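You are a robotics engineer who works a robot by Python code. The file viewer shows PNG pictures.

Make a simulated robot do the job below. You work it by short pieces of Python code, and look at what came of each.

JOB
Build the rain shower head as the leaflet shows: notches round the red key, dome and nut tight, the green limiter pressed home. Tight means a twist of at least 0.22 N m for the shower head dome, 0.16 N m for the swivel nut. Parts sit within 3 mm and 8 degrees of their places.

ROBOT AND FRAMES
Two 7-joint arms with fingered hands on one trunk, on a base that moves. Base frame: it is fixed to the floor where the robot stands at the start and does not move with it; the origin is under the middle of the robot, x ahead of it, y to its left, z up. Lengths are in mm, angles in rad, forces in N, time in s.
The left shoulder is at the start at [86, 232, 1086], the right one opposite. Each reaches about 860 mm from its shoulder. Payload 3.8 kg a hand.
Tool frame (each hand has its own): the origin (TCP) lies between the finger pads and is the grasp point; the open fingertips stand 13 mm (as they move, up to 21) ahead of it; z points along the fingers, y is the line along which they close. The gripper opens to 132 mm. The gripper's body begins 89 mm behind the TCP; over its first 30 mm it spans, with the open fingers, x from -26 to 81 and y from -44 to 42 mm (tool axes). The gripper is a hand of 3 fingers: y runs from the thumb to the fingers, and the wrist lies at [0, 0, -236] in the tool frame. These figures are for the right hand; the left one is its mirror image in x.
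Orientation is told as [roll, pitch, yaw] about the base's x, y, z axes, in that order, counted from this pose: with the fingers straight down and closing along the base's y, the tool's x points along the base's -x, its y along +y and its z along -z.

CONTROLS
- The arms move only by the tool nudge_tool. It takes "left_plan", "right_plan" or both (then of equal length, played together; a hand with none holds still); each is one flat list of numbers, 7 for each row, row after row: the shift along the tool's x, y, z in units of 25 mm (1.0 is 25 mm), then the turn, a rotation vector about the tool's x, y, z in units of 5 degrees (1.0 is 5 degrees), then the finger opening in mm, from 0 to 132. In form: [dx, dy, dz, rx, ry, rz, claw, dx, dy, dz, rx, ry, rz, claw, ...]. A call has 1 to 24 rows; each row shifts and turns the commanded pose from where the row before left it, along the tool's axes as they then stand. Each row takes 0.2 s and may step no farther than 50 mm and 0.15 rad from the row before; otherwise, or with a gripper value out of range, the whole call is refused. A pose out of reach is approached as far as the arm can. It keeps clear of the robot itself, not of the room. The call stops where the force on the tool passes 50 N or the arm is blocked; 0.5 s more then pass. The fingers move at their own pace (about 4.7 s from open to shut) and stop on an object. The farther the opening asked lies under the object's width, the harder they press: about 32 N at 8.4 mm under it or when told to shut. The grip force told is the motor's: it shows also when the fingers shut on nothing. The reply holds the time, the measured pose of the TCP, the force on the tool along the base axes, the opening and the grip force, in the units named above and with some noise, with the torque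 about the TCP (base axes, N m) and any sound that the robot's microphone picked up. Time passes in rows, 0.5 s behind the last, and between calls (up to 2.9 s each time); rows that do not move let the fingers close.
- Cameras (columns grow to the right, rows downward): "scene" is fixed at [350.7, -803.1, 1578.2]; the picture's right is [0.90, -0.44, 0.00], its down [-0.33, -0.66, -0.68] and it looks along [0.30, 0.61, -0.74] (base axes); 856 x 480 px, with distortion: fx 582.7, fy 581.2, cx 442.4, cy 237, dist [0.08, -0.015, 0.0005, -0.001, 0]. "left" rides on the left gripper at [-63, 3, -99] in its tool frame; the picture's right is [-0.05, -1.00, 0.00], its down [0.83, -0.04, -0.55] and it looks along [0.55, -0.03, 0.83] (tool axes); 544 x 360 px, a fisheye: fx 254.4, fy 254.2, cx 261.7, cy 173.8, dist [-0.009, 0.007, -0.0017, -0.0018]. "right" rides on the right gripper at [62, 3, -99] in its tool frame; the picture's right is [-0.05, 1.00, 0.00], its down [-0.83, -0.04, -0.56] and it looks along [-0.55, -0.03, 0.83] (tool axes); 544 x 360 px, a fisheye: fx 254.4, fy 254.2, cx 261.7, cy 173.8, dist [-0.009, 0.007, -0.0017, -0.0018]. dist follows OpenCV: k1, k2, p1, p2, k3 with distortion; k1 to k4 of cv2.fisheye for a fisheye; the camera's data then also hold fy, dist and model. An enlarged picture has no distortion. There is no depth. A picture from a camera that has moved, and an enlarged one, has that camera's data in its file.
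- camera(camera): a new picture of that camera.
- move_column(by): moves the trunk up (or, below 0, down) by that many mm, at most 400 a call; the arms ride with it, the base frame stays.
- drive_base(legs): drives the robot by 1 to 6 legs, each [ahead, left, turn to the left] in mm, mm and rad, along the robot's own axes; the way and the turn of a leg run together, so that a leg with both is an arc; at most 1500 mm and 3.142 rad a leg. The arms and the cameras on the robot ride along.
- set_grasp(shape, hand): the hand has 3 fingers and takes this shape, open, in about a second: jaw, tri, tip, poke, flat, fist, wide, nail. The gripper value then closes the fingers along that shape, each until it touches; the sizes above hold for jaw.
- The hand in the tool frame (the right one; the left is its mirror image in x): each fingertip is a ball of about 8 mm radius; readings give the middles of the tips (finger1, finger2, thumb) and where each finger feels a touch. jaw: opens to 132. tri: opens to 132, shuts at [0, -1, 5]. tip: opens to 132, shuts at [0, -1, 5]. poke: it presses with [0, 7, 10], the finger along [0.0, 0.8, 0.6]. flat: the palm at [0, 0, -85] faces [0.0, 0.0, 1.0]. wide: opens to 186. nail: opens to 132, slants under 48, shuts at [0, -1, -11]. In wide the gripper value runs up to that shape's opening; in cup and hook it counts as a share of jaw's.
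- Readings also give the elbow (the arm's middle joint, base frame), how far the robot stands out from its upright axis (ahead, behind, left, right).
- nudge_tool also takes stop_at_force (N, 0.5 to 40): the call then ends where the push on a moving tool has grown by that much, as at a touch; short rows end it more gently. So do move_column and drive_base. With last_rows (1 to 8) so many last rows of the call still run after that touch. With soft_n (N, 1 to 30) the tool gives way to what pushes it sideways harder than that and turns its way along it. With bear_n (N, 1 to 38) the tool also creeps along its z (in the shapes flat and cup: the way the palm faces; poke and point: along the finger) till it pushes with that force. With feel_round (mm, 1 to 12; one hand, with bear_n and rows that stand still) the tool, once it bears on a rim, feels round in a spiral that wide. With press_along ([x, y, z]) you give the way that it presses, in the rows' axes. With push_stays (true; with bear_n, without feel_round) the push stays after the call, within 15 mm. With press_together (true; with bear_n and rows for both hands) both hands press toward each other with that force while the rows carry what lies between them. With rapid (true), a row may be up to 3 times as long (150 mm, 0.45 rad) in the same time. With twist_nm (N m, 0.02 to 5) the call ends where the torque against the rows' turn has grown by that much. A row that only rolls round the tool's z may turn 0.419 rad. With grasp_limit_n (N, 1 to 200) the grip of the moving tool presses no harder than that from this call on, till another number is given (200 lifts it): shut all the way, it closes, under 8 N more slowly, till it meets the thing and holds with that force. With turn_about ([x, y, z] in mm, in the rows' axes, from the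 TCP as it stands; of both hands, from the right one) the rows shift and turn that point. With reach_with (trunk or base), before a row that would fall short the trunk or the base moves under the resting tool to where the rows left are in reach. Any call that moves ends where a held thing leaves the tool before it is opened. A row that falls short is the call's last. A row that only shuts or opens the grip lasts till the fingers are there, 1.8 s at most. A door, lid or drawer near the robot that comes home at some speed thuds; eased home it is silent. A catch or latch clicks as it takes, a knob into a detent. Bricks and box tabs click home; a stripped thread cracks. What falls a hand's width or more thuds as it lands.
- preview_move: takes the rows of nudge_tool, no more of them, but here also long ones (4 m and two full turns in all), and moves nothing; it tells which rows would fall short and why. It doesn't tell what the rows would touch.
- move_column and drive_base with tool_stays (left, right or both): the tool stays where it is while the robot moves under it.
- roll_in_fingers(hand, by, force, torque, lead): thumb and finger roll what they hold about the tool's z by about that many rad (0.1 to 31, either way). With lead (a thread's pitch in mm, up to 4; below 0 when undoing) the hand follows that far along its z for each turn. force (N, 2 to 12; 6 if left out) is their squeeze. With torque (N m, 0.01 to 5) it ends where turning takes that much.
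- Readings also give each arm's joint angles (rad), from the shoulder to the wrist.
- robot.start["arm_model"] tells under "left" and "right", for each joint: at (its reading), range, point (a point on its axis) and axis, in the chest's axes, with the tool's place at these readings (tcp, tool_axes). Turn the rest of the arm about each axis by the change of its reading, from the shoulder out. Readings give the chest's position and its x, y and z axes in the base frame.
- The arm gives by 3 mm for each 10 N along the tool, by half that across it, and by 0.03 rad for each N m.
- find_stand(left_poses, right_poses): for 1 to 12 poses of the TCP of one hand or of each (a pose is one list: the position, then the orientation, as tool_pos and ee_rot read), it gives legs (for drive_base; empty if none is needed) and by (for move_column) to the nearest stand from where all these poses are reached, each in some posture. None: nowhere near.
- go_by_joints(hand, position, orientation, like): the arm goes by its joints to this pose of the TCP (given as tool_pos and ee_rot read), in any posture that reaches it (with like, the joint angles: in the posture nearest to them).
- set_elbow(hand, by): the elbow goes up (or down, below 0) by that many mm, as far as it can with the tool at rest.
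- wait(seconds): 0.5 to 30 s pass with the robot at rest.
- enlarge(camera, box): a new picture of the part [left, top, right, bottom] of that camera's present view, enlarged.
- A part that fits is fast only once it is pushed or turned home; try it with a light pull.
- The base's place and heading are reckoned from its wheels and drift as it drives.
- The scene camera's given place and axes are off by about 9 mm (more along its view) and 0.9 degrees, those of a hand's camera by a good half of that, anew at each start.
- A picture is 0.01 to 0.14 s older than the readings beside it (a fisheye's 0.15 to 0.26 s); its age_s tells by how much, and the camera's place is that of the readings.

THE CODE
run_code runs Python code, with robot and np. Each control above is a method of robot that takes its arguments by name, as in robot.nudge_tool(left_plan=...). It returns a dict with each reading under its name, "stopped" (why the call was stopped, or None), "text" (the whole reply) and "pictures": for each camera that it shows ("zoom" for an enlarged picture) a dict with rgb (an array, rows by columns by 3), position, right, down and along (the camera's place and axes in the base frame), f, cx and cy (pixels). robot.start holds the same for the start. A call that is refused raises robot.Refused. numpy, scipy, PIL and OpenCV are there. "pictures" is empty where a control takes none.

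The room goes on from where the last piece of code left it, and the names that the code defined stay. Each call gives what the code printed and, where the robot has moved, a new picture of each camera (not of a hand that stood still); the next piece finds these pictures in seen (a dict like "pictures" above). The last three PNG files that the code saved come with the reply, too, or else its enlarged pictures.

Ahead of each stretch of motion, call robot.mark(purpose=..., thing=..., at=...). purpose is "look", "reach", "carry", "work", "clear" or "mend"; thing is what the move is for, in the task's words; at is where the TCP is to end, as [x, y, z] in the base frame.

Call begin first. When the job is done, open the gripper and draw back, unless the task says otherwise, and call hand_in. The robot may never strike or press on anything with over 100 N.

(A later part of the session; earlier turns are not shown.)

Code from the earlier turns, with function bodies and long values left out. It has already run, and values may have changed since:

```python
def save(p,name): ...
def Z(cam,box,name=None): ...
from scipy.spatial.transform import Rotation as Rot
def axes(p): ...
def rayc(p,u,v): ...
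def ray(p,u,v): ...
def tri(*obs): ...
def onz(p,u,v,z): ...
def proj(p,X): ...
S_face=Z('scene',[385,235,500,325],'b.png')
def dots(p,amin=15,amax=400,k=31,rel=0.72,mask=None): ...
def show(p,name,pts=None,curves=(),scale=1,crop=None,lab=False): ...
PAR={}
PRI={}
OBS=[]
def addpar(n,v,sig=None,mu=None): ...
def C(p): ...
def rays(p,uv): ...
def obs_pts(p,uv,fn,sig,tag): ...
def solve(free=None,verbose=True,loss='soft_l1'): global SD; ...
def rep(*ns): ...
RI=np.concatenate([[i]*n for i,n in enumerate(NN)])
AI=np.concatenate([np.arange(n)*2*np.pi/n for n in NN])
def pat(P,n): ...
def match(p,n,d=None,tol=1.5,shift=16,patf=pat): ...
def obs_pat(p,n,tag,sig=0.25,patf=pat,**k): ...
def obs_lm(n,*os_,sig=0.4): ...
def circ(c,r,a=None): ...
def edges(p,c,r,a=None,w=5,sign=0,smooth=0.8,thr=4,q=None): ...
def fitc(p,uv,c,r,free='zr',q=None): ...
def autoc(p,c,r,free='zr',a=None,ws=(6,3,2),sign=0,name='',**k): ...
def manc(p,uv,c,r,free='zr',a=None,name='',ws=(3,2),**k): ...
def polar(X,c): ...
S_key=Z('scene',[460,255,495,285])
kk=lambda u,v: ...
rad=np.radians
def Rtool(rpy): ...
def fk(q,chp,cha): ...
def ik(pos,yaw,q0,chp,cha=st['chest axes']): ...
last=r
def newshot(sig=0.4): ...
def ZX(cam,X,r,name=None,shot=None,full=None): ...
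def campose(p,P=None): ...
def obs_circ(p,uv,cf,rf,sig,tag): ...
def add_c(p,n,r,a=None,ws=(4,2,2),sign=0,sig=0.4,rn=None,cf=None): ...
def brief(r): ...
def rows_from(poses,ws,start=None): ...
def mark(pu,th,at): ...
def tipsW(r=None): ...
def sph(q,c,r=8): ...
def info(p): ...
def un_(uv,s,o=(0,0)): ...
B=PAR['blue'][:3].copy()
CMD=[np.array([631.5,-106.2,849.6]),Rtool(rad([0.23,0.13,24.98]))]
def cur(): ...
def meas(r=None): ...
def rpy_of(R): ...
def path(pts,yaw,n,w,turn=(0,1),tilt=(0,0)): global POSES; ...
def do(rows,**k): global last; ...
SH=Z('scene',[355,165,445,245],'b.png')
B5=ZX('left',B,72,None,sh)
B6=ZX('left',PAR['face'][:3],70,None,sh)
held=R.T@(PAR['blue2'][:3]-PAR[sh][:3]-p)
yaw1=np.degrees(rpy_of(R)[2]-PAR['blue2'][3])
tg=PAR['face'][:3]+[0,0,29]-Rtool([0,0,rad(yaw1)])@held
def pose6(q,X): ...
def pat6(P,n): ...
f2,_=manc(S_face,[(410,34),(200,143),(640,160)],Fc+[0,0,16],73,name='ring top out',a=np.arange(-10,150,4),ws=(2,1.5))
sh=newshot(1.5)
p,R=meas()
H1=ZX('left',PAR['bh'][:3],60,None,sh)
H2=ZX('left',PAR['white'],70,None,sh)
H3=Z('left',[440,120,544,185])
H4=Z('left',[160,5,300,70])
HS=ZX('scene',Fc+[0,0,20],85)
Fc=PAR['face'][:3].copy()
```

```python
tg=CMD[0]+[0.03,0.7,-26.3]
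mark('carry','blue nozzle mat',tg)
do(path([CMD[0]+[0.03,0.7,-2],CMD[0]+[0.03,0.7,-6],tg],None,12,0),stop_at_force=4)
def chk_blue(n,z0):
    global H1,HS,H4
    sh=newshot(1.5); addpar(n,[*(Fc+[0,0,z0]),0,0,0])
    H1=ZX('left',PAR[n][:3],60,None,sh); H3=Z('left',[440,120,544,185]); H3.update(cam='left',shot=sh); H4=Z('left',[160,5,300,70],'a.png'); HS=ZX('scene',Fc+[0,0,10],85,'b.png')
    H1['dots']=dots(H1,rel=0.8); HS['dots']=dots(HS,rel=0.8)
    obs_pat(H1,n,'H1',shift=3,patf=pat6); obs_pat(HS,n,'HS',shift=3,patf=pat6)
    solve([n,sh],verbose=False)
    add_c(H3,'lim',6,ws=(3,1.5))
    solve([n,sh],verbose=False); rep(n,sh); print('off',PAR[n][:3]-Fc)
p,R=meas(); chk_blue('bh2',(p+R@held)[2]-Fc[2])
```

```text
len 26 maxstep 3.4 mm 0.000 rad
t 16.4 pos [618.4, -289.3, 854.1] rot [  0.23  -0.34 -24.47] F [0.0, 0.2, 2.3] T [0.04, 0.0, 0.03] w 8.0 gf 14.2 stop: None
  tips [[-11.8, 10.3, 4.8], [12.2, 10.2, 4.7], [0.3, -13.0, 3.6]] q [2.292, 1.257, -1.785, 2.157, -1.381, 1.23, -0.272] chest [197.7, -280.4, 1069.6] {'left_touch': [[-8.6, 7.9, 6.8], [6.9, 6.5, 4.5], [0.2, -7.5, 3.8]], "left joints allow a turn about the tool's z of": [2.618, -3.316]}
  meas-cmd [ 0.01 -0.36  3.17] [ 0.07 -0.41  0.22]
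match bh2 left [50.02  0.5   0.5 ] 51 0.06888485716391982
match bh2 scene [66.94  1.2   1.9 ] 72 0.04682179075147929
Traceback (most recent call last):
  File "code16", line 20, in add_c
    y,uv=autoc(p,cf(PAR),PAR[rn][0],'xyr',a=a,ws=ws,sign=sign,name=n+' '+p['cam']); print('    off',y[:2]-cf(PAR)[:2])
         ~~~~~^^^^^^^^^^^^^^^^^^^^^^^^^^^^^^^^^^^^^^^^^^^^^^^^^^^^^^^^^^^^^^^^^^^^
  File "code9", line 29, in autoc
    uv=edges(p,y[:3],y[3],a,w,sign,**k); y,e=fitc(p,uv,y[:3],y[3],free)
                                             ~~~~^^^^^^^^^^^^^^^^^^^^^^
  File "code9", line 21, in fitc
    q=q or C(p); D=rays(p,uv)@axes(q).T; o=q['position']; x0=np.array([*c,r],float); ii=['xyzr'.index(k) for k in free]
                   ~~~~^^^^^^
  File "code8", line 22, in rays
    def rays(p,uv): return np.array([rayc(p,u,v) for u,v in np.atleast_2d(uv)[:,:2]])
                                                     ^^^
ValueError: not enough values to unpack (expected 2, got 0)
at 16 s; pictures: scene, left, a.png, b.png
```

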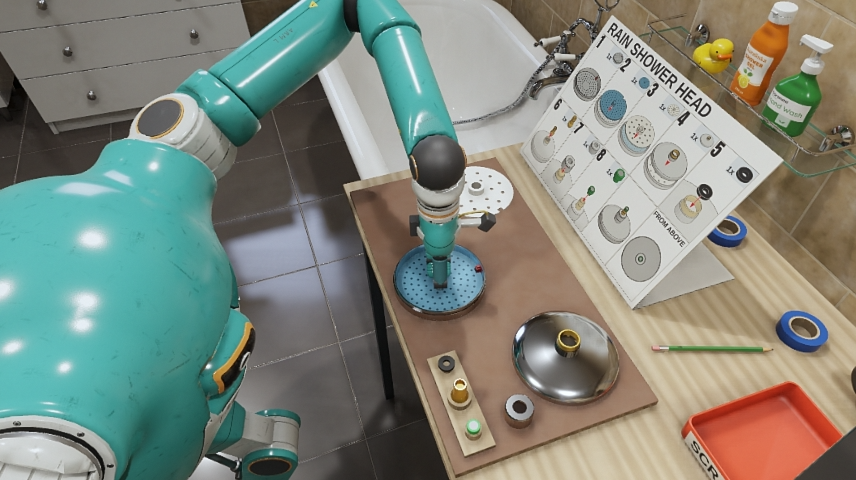

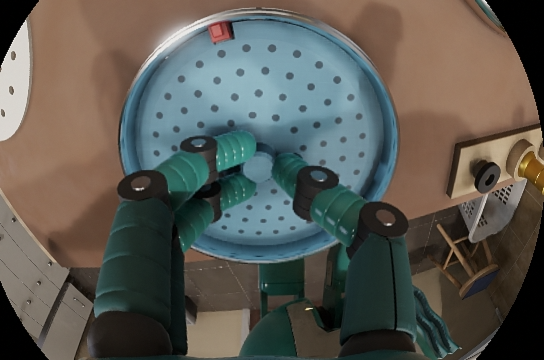

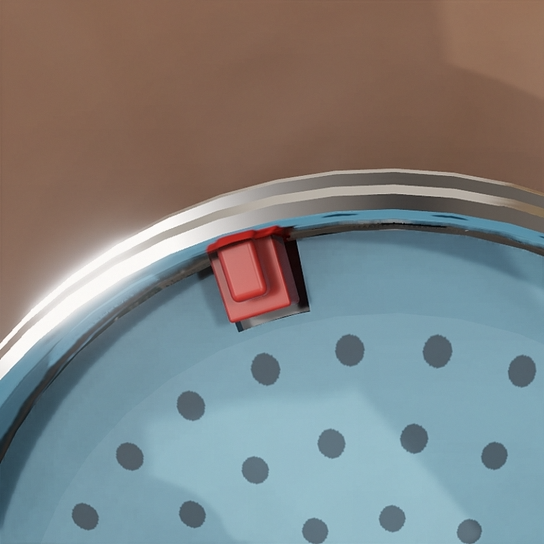

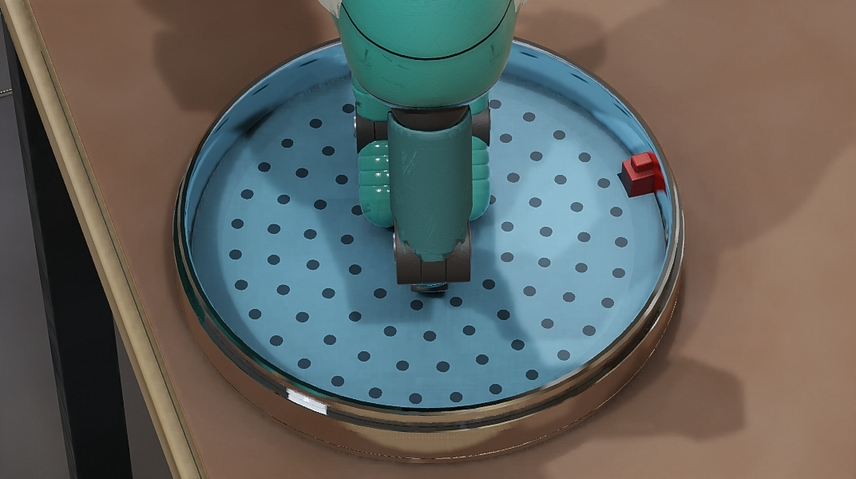

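```python
rep('bh2'); print(PAR['bh2'][:3]-Fc)
y,_=autoc(HS,f2[:3],f2[3],'xy',a=np.r_[-30:30:3,100:160:3],ws=(2,1.5),name='ring')
```

```text
bh2 [ 618.58 -287.3   839.88    0.     -0.01   -0.27] +- [0.19 0.38 0.54 0.09 0.09 0.05]
[-0.22 -0.32  4.12]
ring [ 618.93 -287.22  854.21   72.87] med err 0.10 40
at 16 s; pictures: none, as the robot has not moved
```

```python
CMD[0][2]+=2.0
W=PAR['white'].copy(); yw=-50
tg=W-Rtool([0,0,rad(yw)])@[0.5,1.2,0]+[0,0,14.2]; print(tg)
mark('clear','blue nozzle mat',CMD[0])
do([0,0,0,0,0,0,18])
mark('reach','white plate',tg)
do(path([CMD[0]+[0,0,25],CMD[0]+[10,10,52],tg+[-10,-10,55],tg+[0,0,25],tg],yw,14,42,turn=(0.15,0.85)))
B4=Z('left',[175,100,365,230],'a.png'); SH=ZX('scene',W+[0,0,10],80,'b.png')
```

```text
[ 779.7  -124.04  849.68]
t 17.7 pos [618.4, -289.4, 853.7] rot [  0.11  -0.23 -24.64] F [0.6, 0.2, 1.5] T [-0.04, -0.03, 0.02] w 19.5 gf 0.0 stop: None
  tips [[-11.7, 15.4, 6.2], [12.4, 13.7, 5.1], [-0.1, -19.5, 3.4]] q [2.29, 1.255, -1.785, 2.157, -1.381, 1.23, -0.272] chest [197.8, -280.5, 1069.5] {'left_mean force': [0.05, -0.03, 2.3], 'left_touch': [[-9.1, 14.3, 13.4], None, [2.7, -20.8, 13.9]], 'right_mean force': [0.05, 0.02, -0.03], "left joints allow a turn about the tool's z of": [2.618, -3.316]}
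  meas-cmd [ 0.01 -0.46  0.77] [ 0.01 -0.26  0.04]
len 303 maxstep 33.7 mm 0.055 rad
t 20.9 pos [778.8, -124.3, 849.7] rot [  0.23   0.11 -50.13] F [0.5, 0.1, 0.6] T [0.01, 0.02, -0.01] w 43.5 gf 0.0 stop: None
  tips [[-12.5, 29.2, 5.5], [12.3, 29.6, 5.1], [-0.3, -30.1, 4.3]] q [2.138, 1.59, -1.798, 1.747, -1.335, 1.3, -1.478] chest [197.7, -280.5, 1070.0] {'left_touch': [None, None, [-0.2, -32.8, 13.9]], "left joints allow a turn about the tool's z of": [1.396, -4.538]}
  meas-cmd [-0.9  -0.26  0.02] [ 0.23 -0.1  -0.13]
at 21 s; pictures: scene, left, a.png, b.png
```

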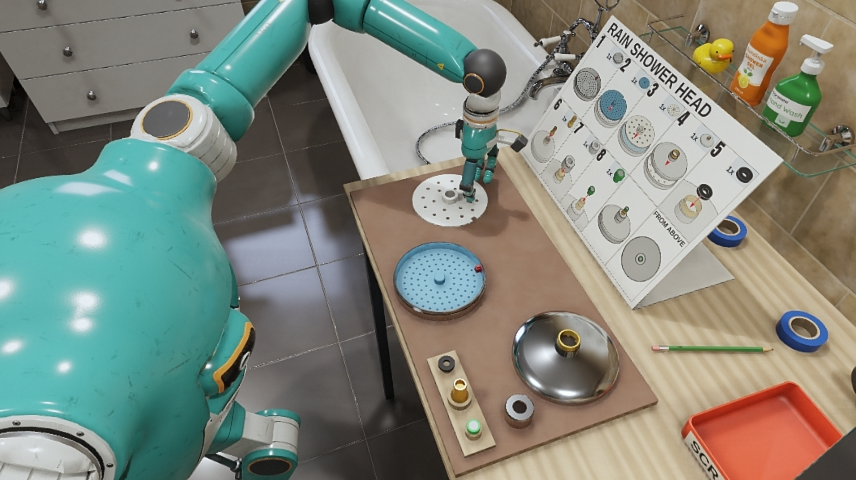

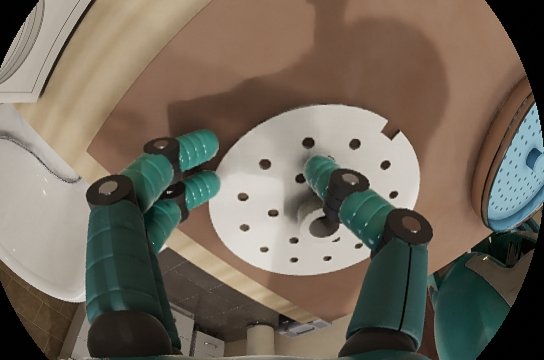

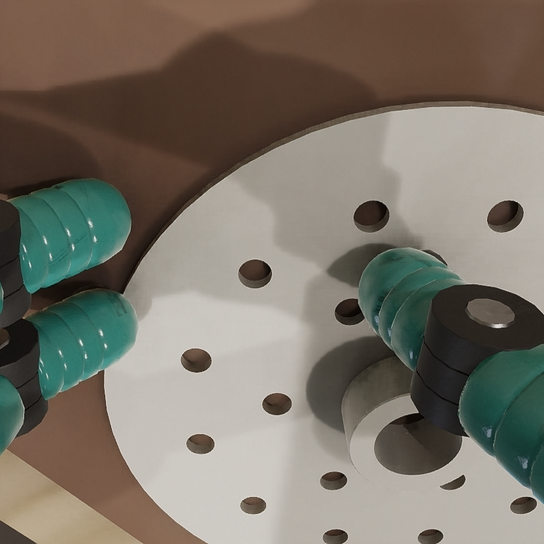

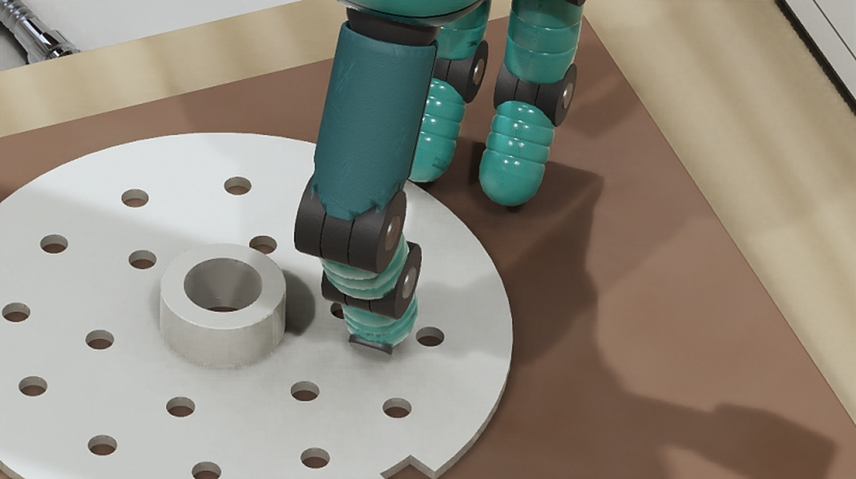

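```python
print(last['text']); print(np.array([p for p,R in POSES]))
sc=dict(seen['scene']); sc['cam']='scene'
Wn=onz(C(sc),450,200,W[2]); print(Wn)
SW=ZX('scene',Wn,78); 
w2,_=autoc(SW,onz(C(SH),223,284,W[2]+13),9.4,'xy',name='hub'); w1,_=autoc(SW,w2[:3]-[0,0,13],70,'xy',a=np.arange(70,270,3),ws=(3,2),name='rim')
show(SW,'a.png',curves=[proj(C(SW),circ(y[:3],y[3])) for y in (w1,w2)],scale=1.5)
S2=Z('scene',[415,345,545,445]); S2['cam']='scene'
for n in ('seal','lim','nut'): y,_=autoc(S2,PAR[n],PAR['r_'+n][0],'xy',name=n); print(y[:3]-PAR[n])
S3=Z('scene',[505,305,630,410]); S3['cam']='scene'; y,_=autoc(S3,PAR['dome'],PAR['r_dome'][0],'xy',sign=1,name='dome'); print(y[:3]-PAR['dome'])
HS=ZX('scene',Fc+[0,0,10],85,'b.png'); y,_=autoc(HS,f2[:3],f2[3],'xy',a=np.r_[-30:160:3],ws=(2,1.5),name='ring')
```

```text
t: 20.9
left_tool_pos: [778.8, -124.3, 849.7]
left_ee_rot: [0.004, 0.002, -0.875]
left_ft_force: [0.5, 0.1, 0.6]
left_torque: [0.01, 0.02, -0.01]
left_gripper_width: 43.5
left_gripper_force: 0.0
left_shape: jaw
left_fingertips: [[-12.5, 29.2, 5.5], [12.3, 29.6, 5.1], [-0.3, -30.1, 4.3]]
left_touch: [-, -, [-0.2, -32.8, 13.9]]
left_joint angles: [2.138, 1.59, -1.798, 1.747, -1.335, 1.3, -1.478]
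left_elbow: [590.3, 96.4, 1158.7]
right_tool_pos: [297.5, -819.8, 1034.5]
right_ee_rot: [0.0, 0.001, -0.424]
right_ft_force: [0.1, 0.5, 0.2]
right_torque: [0.02, 0.02, -0.02]
right_gripper_width: 131.5
right_gripper_force: 0.1
right_shape: jaw
right_fingertips: [[12.9, 74.0, 5.1], [-12.1, 73.8, 5.4], [0.2, -75.2, 5.0]]
right_joint angles: [-0.161, 1.775, 1.176, 1.857, 1.934, -2.009, -1.07]
right_elbow: [31.5, -811.2, 1136.1]
left joints allow a turn about the tool's z of: [1.396, -4.538]
trunk travel left (down, up): [-369.0, 113.0]
robot x, y, heading: [158.0, -263.1, -0.422]
stands out: [593.0, 280.0, 581.0, 622.0]
chest position: [197.7, -280.5, 1070.0]
chest axes: [[0.8098, -0.3649, -0.4595], [0.4109, 0.9117, 0.0], [0.4189, -0.1888, 0.8882]]
[[ 618.42 -288.91  856.72]
 [ 618.91 -288.42  867.89]
 [ 621.57 -285.77  885.47]
 [ 634.1  -273.03  898.95]
 [ 653.94 -252.72  902.83]
 [ 676.24 -229.88  904.43]
 [ 699.74 -205.79  904.8 ]
 [ 723.23 -181.7   904.23]
 [ 745.52 -158.86  902.26]
 [ 765.26 -138.66  897.56]
 [ 776.73 -127.01  882.28]
 [ 779.19 -124.55  864.63]
 [ 779.67 -124.07  853.47]
 [ 779.7  -124.04  849.68]]
[ 724.74 -123.25  835.48]
hub [ 725.79 -120.53  848.48    9.4 ] med err 0.00 72
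rim [ 725.93 -120.51  835.48   70.  ] med err 0.06 67
seal [ 554.38 -433.74  854.66    4.85] med err 0.08 72
[-0.03 -0.05  0.  ]
lim [ 541.56 -533.71  860.56    5.97] med err 0.00 72
[ 0.   -0.04  0.  ]
nut [ 609.66 -537.99  856.52    9.52] med err 0.07 72
[-0.   -0.03  0.  ]
dome [ 718.5  -492.22  881.51   13.13] med err 0.00 72
[-0.01 -0.01  0.  ]
ring [ 618.77 -287.01  854.21   72.87] med err 0.04 62
at 21 s; pictures: a.png, b.png
```

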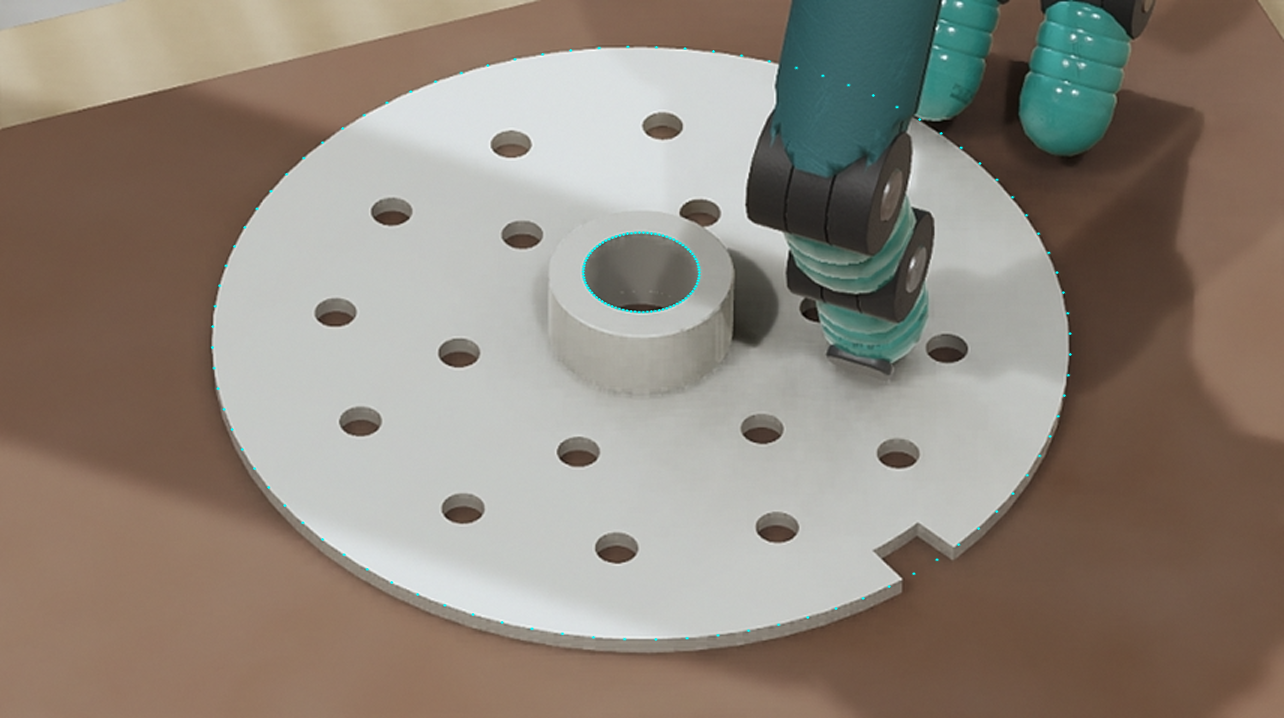

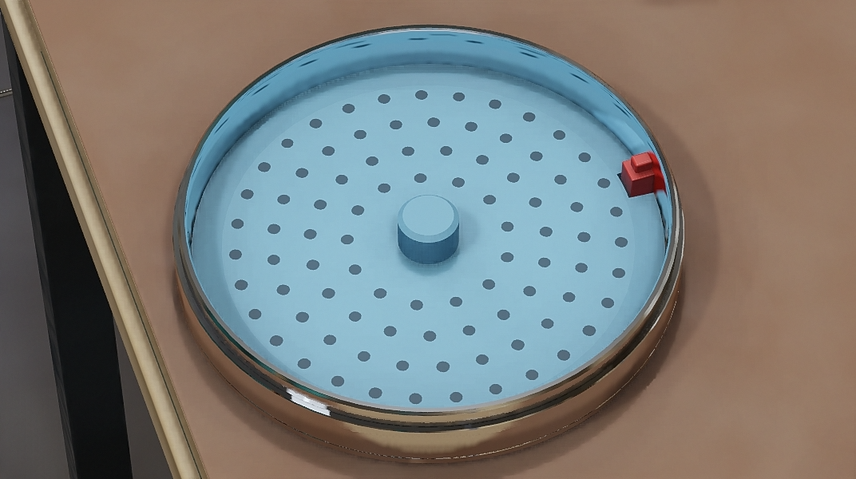

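```python
W=np.array([725.85,-120.52,835.6])
print('notch',[polar(onz(C(SW),*un_(uv,1.5),W[2]),W) for uv in [(902,581),(874,551),(917,523),(953,548)]])
tg=W-Rtool([0,0,rad(yw)])@[0.5,1.2,0]; tg[2]=850.1; print(tg)
mark('mend','white plate',tg)
do(path([CMD[0]+[0,0,14],CMD[0]+[0,0,29],tg+[0,0,29],tg+[0,0,14],tg],yw,10,40))
B4=Z('left',[175,100,365,230],'a.png'); SH=ZX('scene',W+[0,0,10],80,'b.png')
```

```text
notch [array([ 70.36, -82.03, 835.6 ]), array([ 62.54, -81.65, 835.6 ]), array([ 62.28, -73.02, 835.6 ]), array([ 70.09, -72.99, 835.6 ])]
[ 725.25 -121.67  850.1 ]
len 103 maxstep 15.9 mm 0.000 rad
t 23.2 pos [726.3, -122.4, 848.6] rot [  0.23   0.11 -50.13] F [-0.1, 0.8, 0.8] T [0.01, 0.0, 0.01] w 40.5 gf 0.0 stop: None
  tips [[-11.0, 27.2, 5.5], [12.1, 29.0, 4.9], [0.6, -28.5, 3.8]] q [2.128, 1.695, -1.763, 1.977, -1.388, 1.306, -1.34] chest [197.7, -280.4, 1070.0] {'left_touch': [[-12.4, 26.5, 13.8], None, None], "left joints allow a turn about the tool's z of": [1.571, -4.363]}
  meas-cmd [ 1.05 -0.73 -1.5 ] [ 0.23 -0.1  -0.13]
at 23 s; pictures: scene, left, a.png, b.png
```

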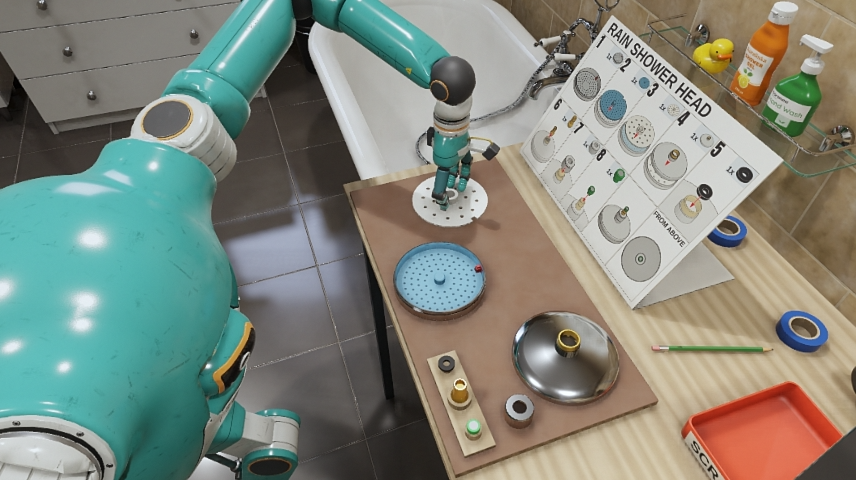

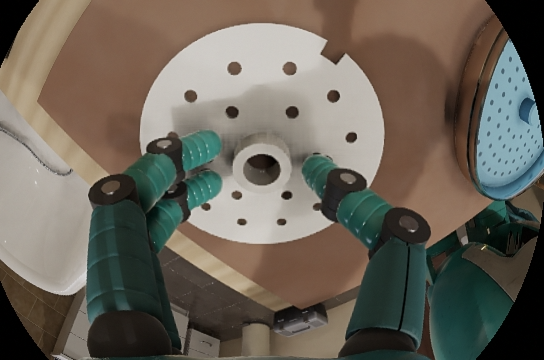

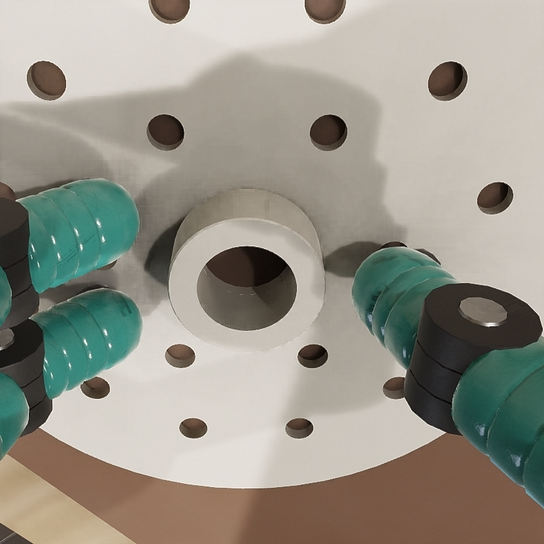

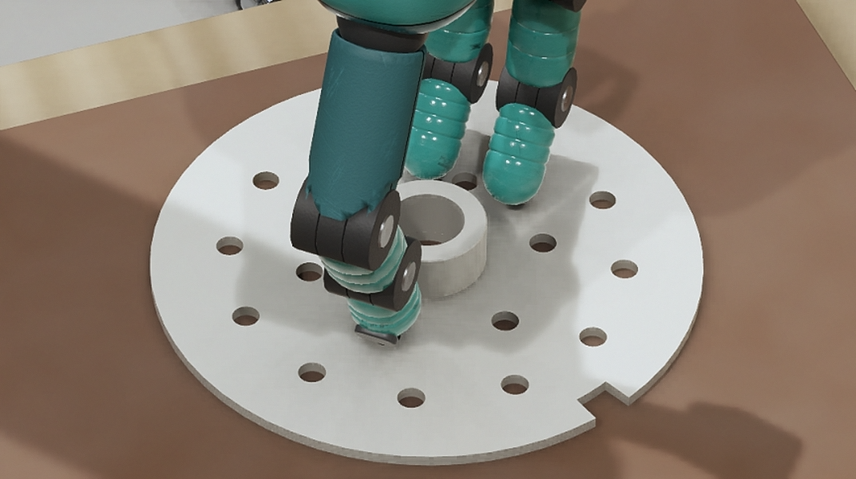

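```python
mark('reach','white plate',CMD[0])
do([0,0,-0.5/25,0,0,0,30]+[0,0,0,0,0,0,0],grasp_limit_n=14)
def Cobj(p,q6):
    q=C(p); R=Rot.from_euler('zxy',[q6[5],q6[3],q6[4]]).as_matrix()
    q.update(position=R.T@(q['position']-q6[:3]),right=R.T@q['right'],down=R.T@q['down'],along=R.T@q['along']); return q
def add_c6(p,n,c,r,a=None,ws=(5,2,2),sign=0,sig=0.3,free='xy',tag=None,quiet=False):
    q=Cobj(p,PAR[n]); y=np.array([*c,r],float)
    for w in ws:
        uv=edges(p,y[:3],y[3],a,w,sign,q=q)
        if len(uv)<5: print('no edges',n,c,r); return
        y,e=fitc(p,uv,y[:3],y[3],free,q=q)
    D0=rays(p,uv); Dq=D0@axes(q).T; X=q['position']+Dq*((y[2]-q['position'][2])/Dq[:,2:]); ok=abs(np.linalg.norm(X[:,:2]-y[:2],axis=1)-y[3])<0.25
    if not quiet: print(n,p['cam'],'c',c,r,'->',y,'err %.2f'%e,ok.sum(),'/',len(uv))
    D0=D0[ok]; c=np.array(c,float); p.setdefault('used',[]).append(uv[ok])
    def f(P):
        o,R=campose(p,P); q6=P[n]; Ro=Rot.from_euler('zxy',[q6[5],q6[3],q6[4]]).as_matrix(); o=Ro.T@(o-q6[:3]); D=D0@R.T@Ro
        X=o+D*((c[2]-o[2])/D[:,2:]); return (np.linalg.norm(X[:,:2]-c[:2],axis=1)-r)/sig
    OBS.append((tag or n+p['cam'][0],f,sig)); return y
# white plate model (notch at angle 0) from the scene view
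na=np.mean([-82.03,-81.65,-73.02,-72.99]); addpar('w0',[*W,0,0,rad(na)]); q=Cobj(SW,PAR['w0']); HOLES=[]
for uv in [(511,143),(662,125),(391,211),(522,234),(335,312),(459,352),(360,421),(463,508),(578,452),(616,548),(762,429),(777,527),(898,453),(946,348)]:
    c=onz(q,*un_(uv,1.5),0); y=np.r_[c,3.3]
    for w in (3,2): y,e=fitc(SW,edges(SW,y[:3],y[3],None,w,1,q=q),y[:3],y[3],'xyr',q=q)
    HOLES.append(y); print(polar(y[:3],np.zeros(3)),y[3].round(2))
del PAR['w0']
```

```text
t 24.5 pos [726.3, -122.4, 848.5] rot [  0.23   0.06 -50.13] F [-0.1, 0.1, -0.7] T [-0.03, 0.03, 0.03] w 26.5 gf 13.7 stop: None
  tips [[-11.5, 19.5, 4.4], [12.7, 20.3, 4.1], [0.7, -18.8, 2.8]] q [2.128, 1.696, -1.763, 1.979, -1.389, 1.304, -1.34] chest [197.8, -280.4, 1070.0] {'left_touch': [[-7.3, 13.6, 4.8], [9.5, 14.6, 3.5], [0.4, -12.1, 3.4]], "left joints allow a turn about the tool's z of": [1.571, -4.363]}
  meas-cmd [ 1.05 -0.73 -2.1 ] [ 0.19 -0.14 -0.13]
[ 49.94 165.39   0.  ] 3.4
[ 49.9  135.31   0.  ] 3.39
[  50.02 -164.59    0.  ] 3.4
[  29.96 -179.5     0.  ] 3.42
[  50.09 -134.6     0.  ] 3.4
[  30.11 -119.49    0.  ] 3.41
[  50.15 -104.64    0.  ] 3.4
[ 50.19 -74.71   0.  ] 3.4
[ 30.18 -59.79   0.  ] 3.41
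[ 50.19 -44.8    0.  ] 3.41
[30.11 -0.01  0.  ] 3.43
[ 50.14 -14.87   0.  ] 3.41
[50.08 15.07  0.  ] 3.4
[49.99 45.06 -0.  ] 3.42
at 24 s; pictures: scene, left
```

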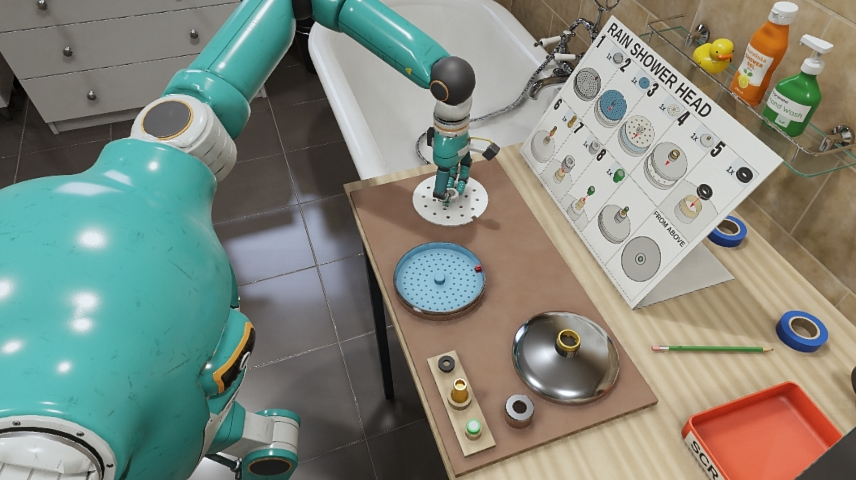

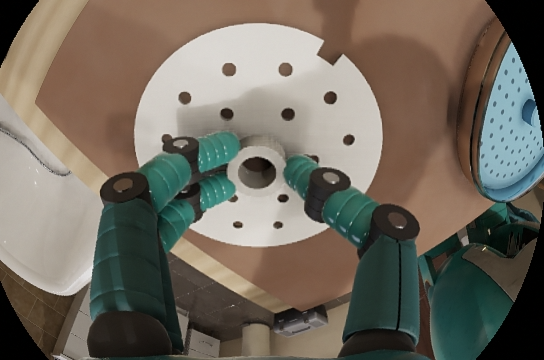

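```python
KEY=np.mean([polar(onz(C(S_key),*kk(u,v),Fc[2]),Fc)[1] for u,v in [(326,410),(443,620)]]); print('key',KEY)
WH=np.vstack([circ([0,0,0],50.05,np.arange(15,360,30)),circ([0,0,0],30.05,np.arange(0,360,60))])
def add_white(p,n,w0=12):
    q=Cobj(p,PAR[n]); uvs=[];ii=[]
    for i,h in enumerate(WH):
        y=np.r_[h,3.41]
        try:
            for w in (w0,5,2):
                uv=edges(p,y[:3],y[3],np.arange(0,360,10),w,1,q=q,thr=8); y,e=fitc(p,uv,y[:3],y[3],'xy',q=q)
        except Exception: continue
        if len(uv)>=33 and e<0.12: uvs.append(proj(q,y[:3])[0]); ii.append(i)
    print(p['cam'],'holes',len(ii)); obs_pts(p,np.array(uvs),lambda P:pose6(P[n],WH[ii]),0.1,n+p['cam'][0])
p,R=meas(); heldw=R.T@(W-p); print(heldw)
yaw2=np.degrees(rpy_of(R)[2])+KEY+77.17; print(yaw2)
tg=Fc+[0,0,27]-Rtool([0,0,rad(yaw2)])@heldw; print(tg)
mark('carry','white plate',tg)
do(path([CMD[0]+[0,0,25],CMD[0]+[-5,-10,52],tg+[10,17,22],tg],yaw2,15,0,turn=(0.1,0.97)))
sh=newshot(1.5); p,R=meas(); addpar('wh',[*(p+R@heldw),0,0,rad(KEY)])
H1=ZX('left',PAR['wh'][:3],60,None,sh); H4=Z('left',[230,5,390,90]); H4.update(cam='left',shot=sh); H3=ZX('left',[560,-480,860],60,None,sh)
HS=ZX('scene',Fc+[0,0,20],85)
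show(H1,'a.png',pts=proj(Cobj(H1,PAR['wh']),WH)); show(HS,'b.png',pts=proj(Cobj(HS,PAR['wh']),WH))
show(H3,'c.png',curves=[proj(C(H3),circ(PAR[n],PAR['r_'+n][0],np.arange(0,360,15))) for n in ('seal','ball','lim','nut')],scale=1.6)
```

```text
key -7.476144668413795
[ 1.72  0.81 12.91]
19.560048257639167
[ 620.69 -287.16  875.67]
len 237 maxstep 24.8 mm 0.114 rad
t 27.8 pos [618.8, -286.3, 874.7] rot [-0.23  0.29 19.48] F [-0.1, 0.3, -0.5] T [0.01, -0.01, 0.03] w 25.9 gf 14.2 stop: None
  tips [[-11.5, 19.5, 4.4], [12.7, 20.3, 4.1], [0.7, -18.8, 2.8]] q [2.344, 1.281, -1.785, 2.145, -1.316, 1.257, 0.456] chest [197.9, -280.5, 1067.9] {'left_touch': [[-8.1, 14.1, 4.2], [9.1, 15.2, 3.5], [1.8, -13.2, 3.2]], "left joints allow a turn about the tool's z of": [3.491, -2.618]}
  meas-cmd [-1.89  0.86 -0.97] [-0.31  0.19 -0.08]
at 28 s; pictures: scene, left, a.png, b.png, c.png
```

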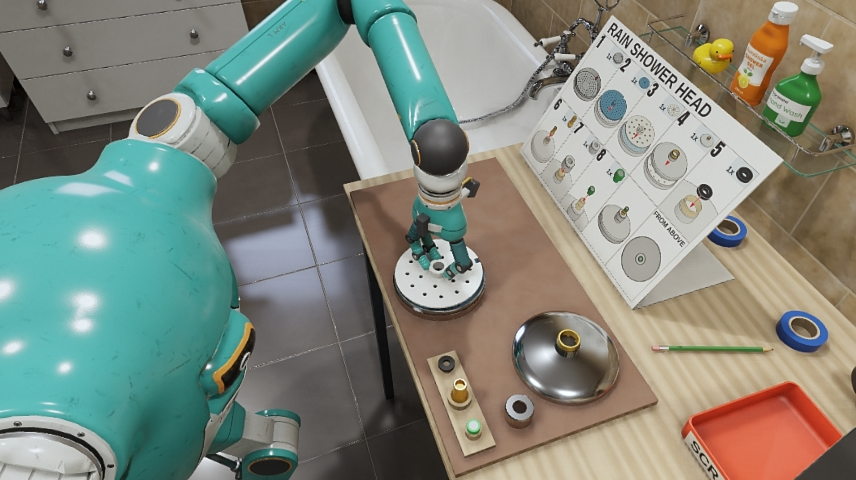

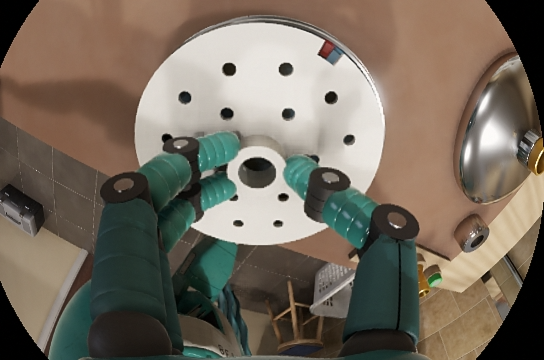

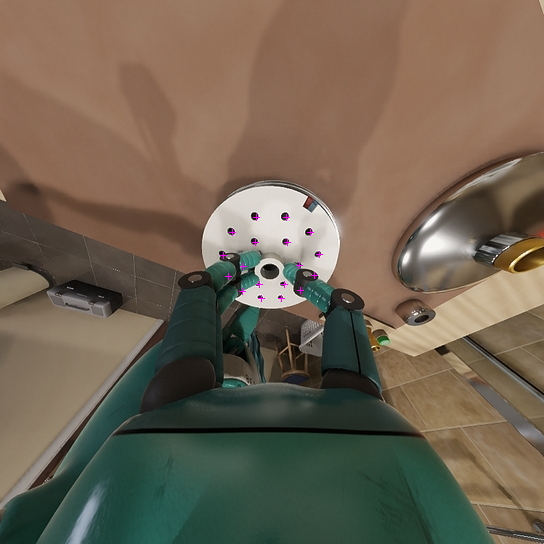

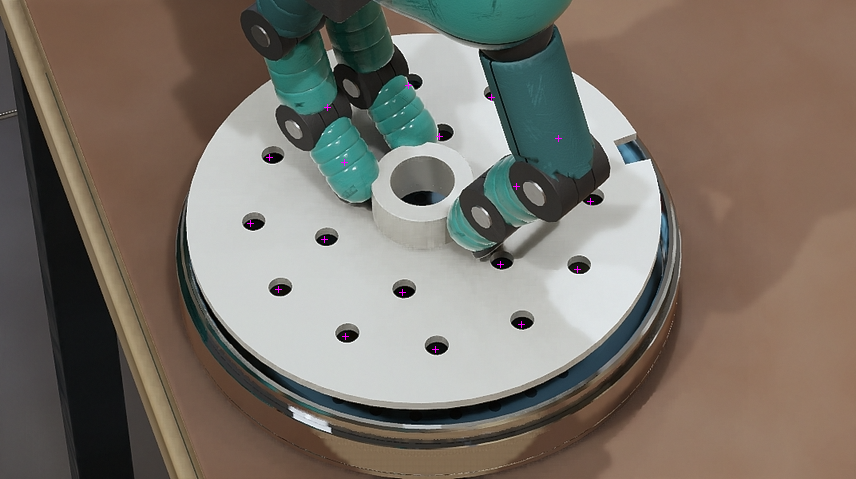

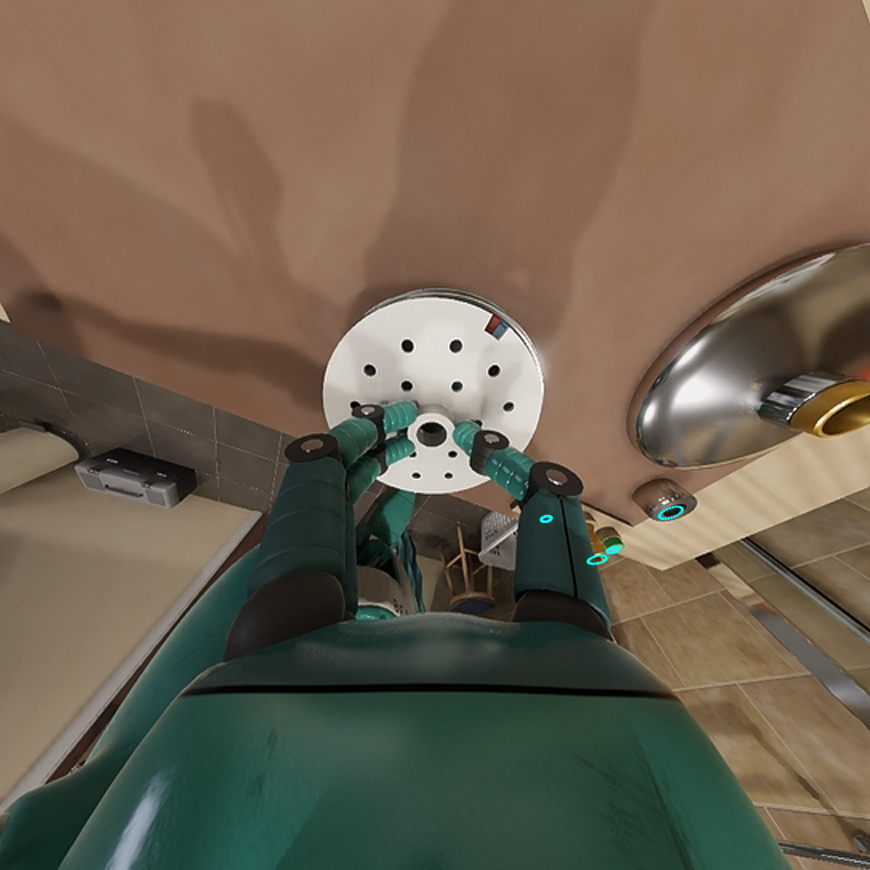

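```python
FULL={}
def ZX(cam,X,r,name=None,shot=None):
    if cam=='scene': f=dict(robot.start['pictures']['scene'])
    else:
        if FULL.get('t')!=last['t']: FULL['p']=robot.camera(camera=cam)['pictures'][cam]; FULL['t']=last['t']
        f=dict(FULL['p'])
    f['cam']=cam; f.pop('_R',None)
    pts=np.vstack([circ(np.array(X)+[0,0,dz],r) for dz in (-5,5)]); U=proj(C(f),pts); H,W_=f['rgb'].shape[:2]
    box=[int(max(0,U[:,0].min())),int(max(0,U[:,1].min())),int(min(W_,U[:,0].max()+1)),int(min(H,U[:,1].max()+1))]
    p=Z(cam,box,name); p['cam']=cam
    if shot: p['shot']=shot
    return p
H1=ZX('left',PAR['wh'][:3],60,None,sh); H3=ZX('left',PAR['nut'],30,None,sh); H5=ZX('left',PAR['lim'],25,None,sh)
add_white(HS,'wh',8); add_white(H1,'wh',10)
solve(['wh',sh],verbose=False); rep('wh',sh)
add_c6(HS,'wh',[0,0,13],9.4,ws=(3,2),sign=1); add_c6(H1,'wh',[0,0,13],9.4,ws=(3,2),sign=1)
add_c(H5,'lim',6,ws=(4,2)); add_c(H3,'nut',9.5,ws=(4,2))
solve(['wh',sh],verbose=False); rep('wh',sh); print('off',PAR['wh'][:3]-Fc,'key',KEY,'knob',PAR['bh2'][:2]-Fc[:2])
show(H1,'a.png',pts=proj(Cobj(H1,PAR['wh']),WH)); show(H4,'b.png',curves=[proj(C(H4),circ(f2[:3],f2[3],np.arange(0,360,2)))],scale=1.5)
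show(H5,'c.png',curves=[proj(C(H5),circ(PAR[n],PAR['r_'+n][0],np.arange(0,360,15))) for n in ('seal','ball','lim','nut')],scale=1.5)
```

```text
scene holes 8
left holes 10
wh [ 618.43 -284.61  861.     -0.33   -1.07   -7.81] +- [0.23 0.51 0.69 0.12 0.11 0.06]
s7 [ 1.48 -0.05 -0.44  0.   -0.01 -0.03] +- [0.27 0.53 0.7  0.08 0.08 0.07]
wh scene c [0, 0, 13] 9.4 -> [-0.01 -0.02 13.    9.4 ] err 0.01 72 / 72
wh left c [0, 0, 13] 9.4 -> [-0.01  0.01 13.    9.4 ] err 0.00 72 / 72
lim left [ 542.49 -533.56  860.56    6.5 ] med err 0.16 33
    off [0.94 0.11]
nut left [ 611.34 -537.45  856.52    8.7 ] med err 0.13 25
    off [1.68 0.5 ]
wh [ 618.39 -284.74  861.17   -0.38   -1.16   -7.89] +- [0.08 0.16 0.22 0.09 0.08 0.04]
s7 [ 1.31 -0.29 -0.2  -0.   -0.09 -0.13] +- [0.15 0.28 0.27 0.06 0.05 0.03]
off [-0.41  2.23 25.41] key -7.476144668413795 knob [-0.22 -0.32]
at 28 s; pictures: a.png, b.png, c.png
```

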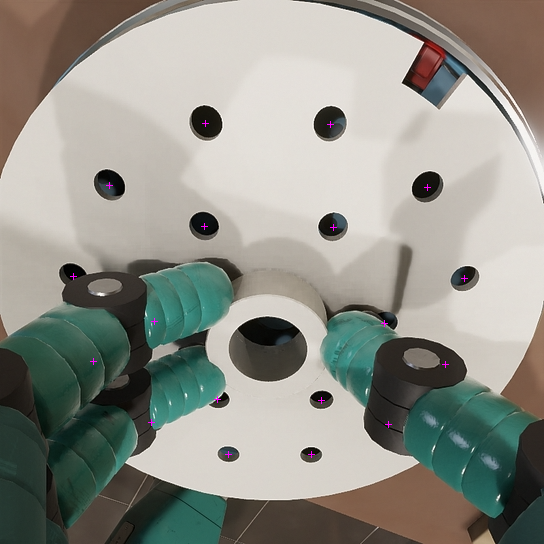

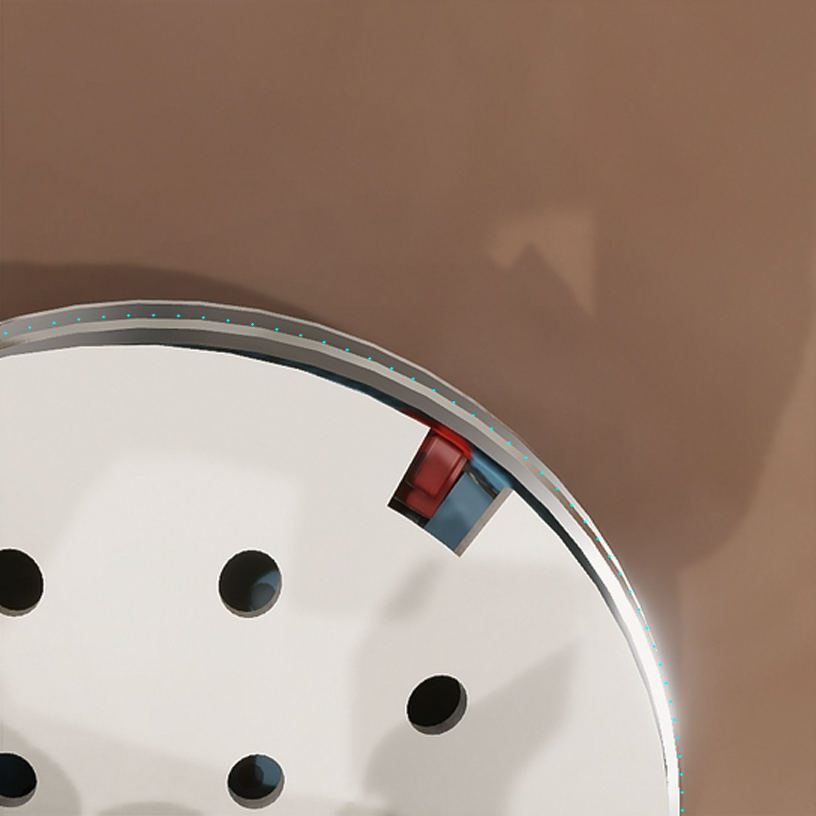

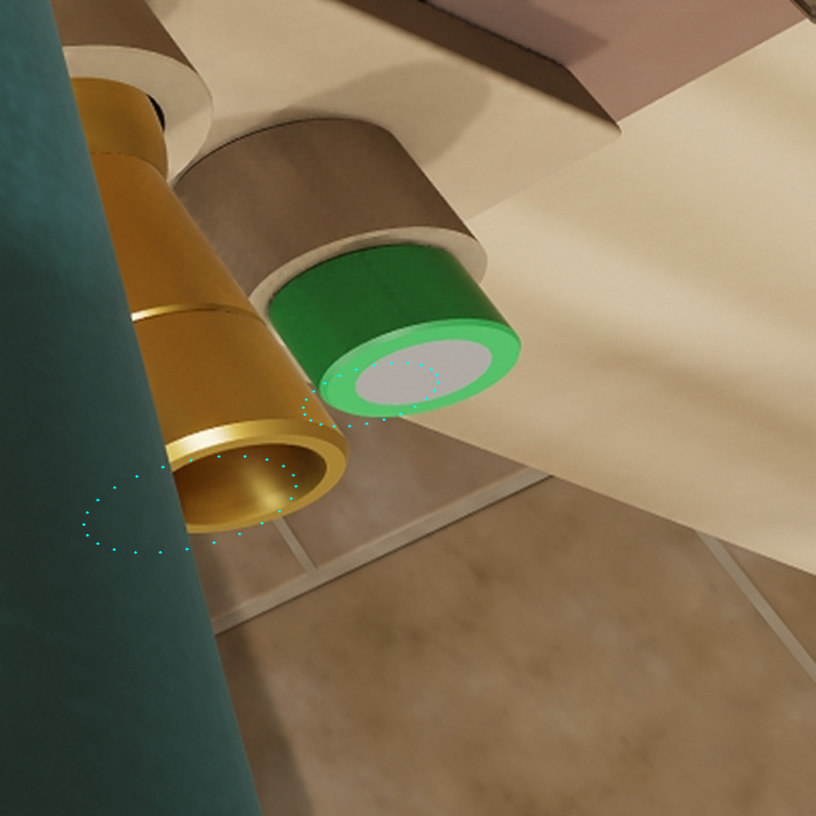

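```python
del OBS[-2:]
PRI[sh]=(np.zeros(6),np.array([2,2,2,.01,.01,.01]))
obs_pts(H5,un_((424,372),1.5),lambda P:P['lim'],0.3,'tmp')
solve(['wh',sh],verbose=False); rep('wh',sh); del OBS[-1]
add_c(H5,'lim',6,ws=(4,2)); add_c(H3,'nut',9.5,ws=(4,2))
H6=ZX('left',PAR['dome']-[0,0,15],25,None,sh); add_c(H6,'dome',13,ws=(3,2),sign=1)
solve(['wh',sh],verbose=False); rep('wh',sh); print('off',PAR['wh'][:3]-Fc,'key',KEY)
show(H4,'a.png',curves=[proj(C(H4),circ(f2[:3],f2[3],np.arange(0,360,2)))],scale=1.5)
for p,nm in ((H3,'b.png'),(H6,'c.png')): show(p,nm,curves=[proj(C(p),circ(PAR[n],PAR['r_'+n][0],np.arange(0,360,15))) for n in ('dome','ball','lim','nut')],scale=1.5)
```

```text
wh [ 618.27 -285.23  861.73   -0.66   -1.49   -8.26] +- [0.15 0.29 0.41 0.1  0.16 0.09]
s7 [ 0.84 -0.96  0.58 -0.16 -0.35 -0.59] +- [0.37 0.52 0.52 0.13 0.18 0.1 ]
lim left [ 541.86 -534.61  860.56    6.57] med err 0.14 49
    off [ 0.3  -0.93]
nut left [ 610.2  -538.72  856.52    8.34] med err 0.21 44
    off [ 0.53 -0.76]
dome left [ 717.93 -495.36  881.51   13.32] med err 0.12 40
    off [-0.58 -3.15]
wh [ 618.82 -284.07  860.07   -0.82   -1.29   -8.24] +- [0.09 0.17 0.23 0.09 0.08 0.04]
s7 [ 1.83  1.12 -1.66 -0.6  -0.11 -0.55] +- [0.1  0.31 0.26 0.08 0.03 0.03]
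off [ 0.02  2.9  24.31] key -7.476144668413795
at 28 s; pictures: a.png, b.png, c.png
```

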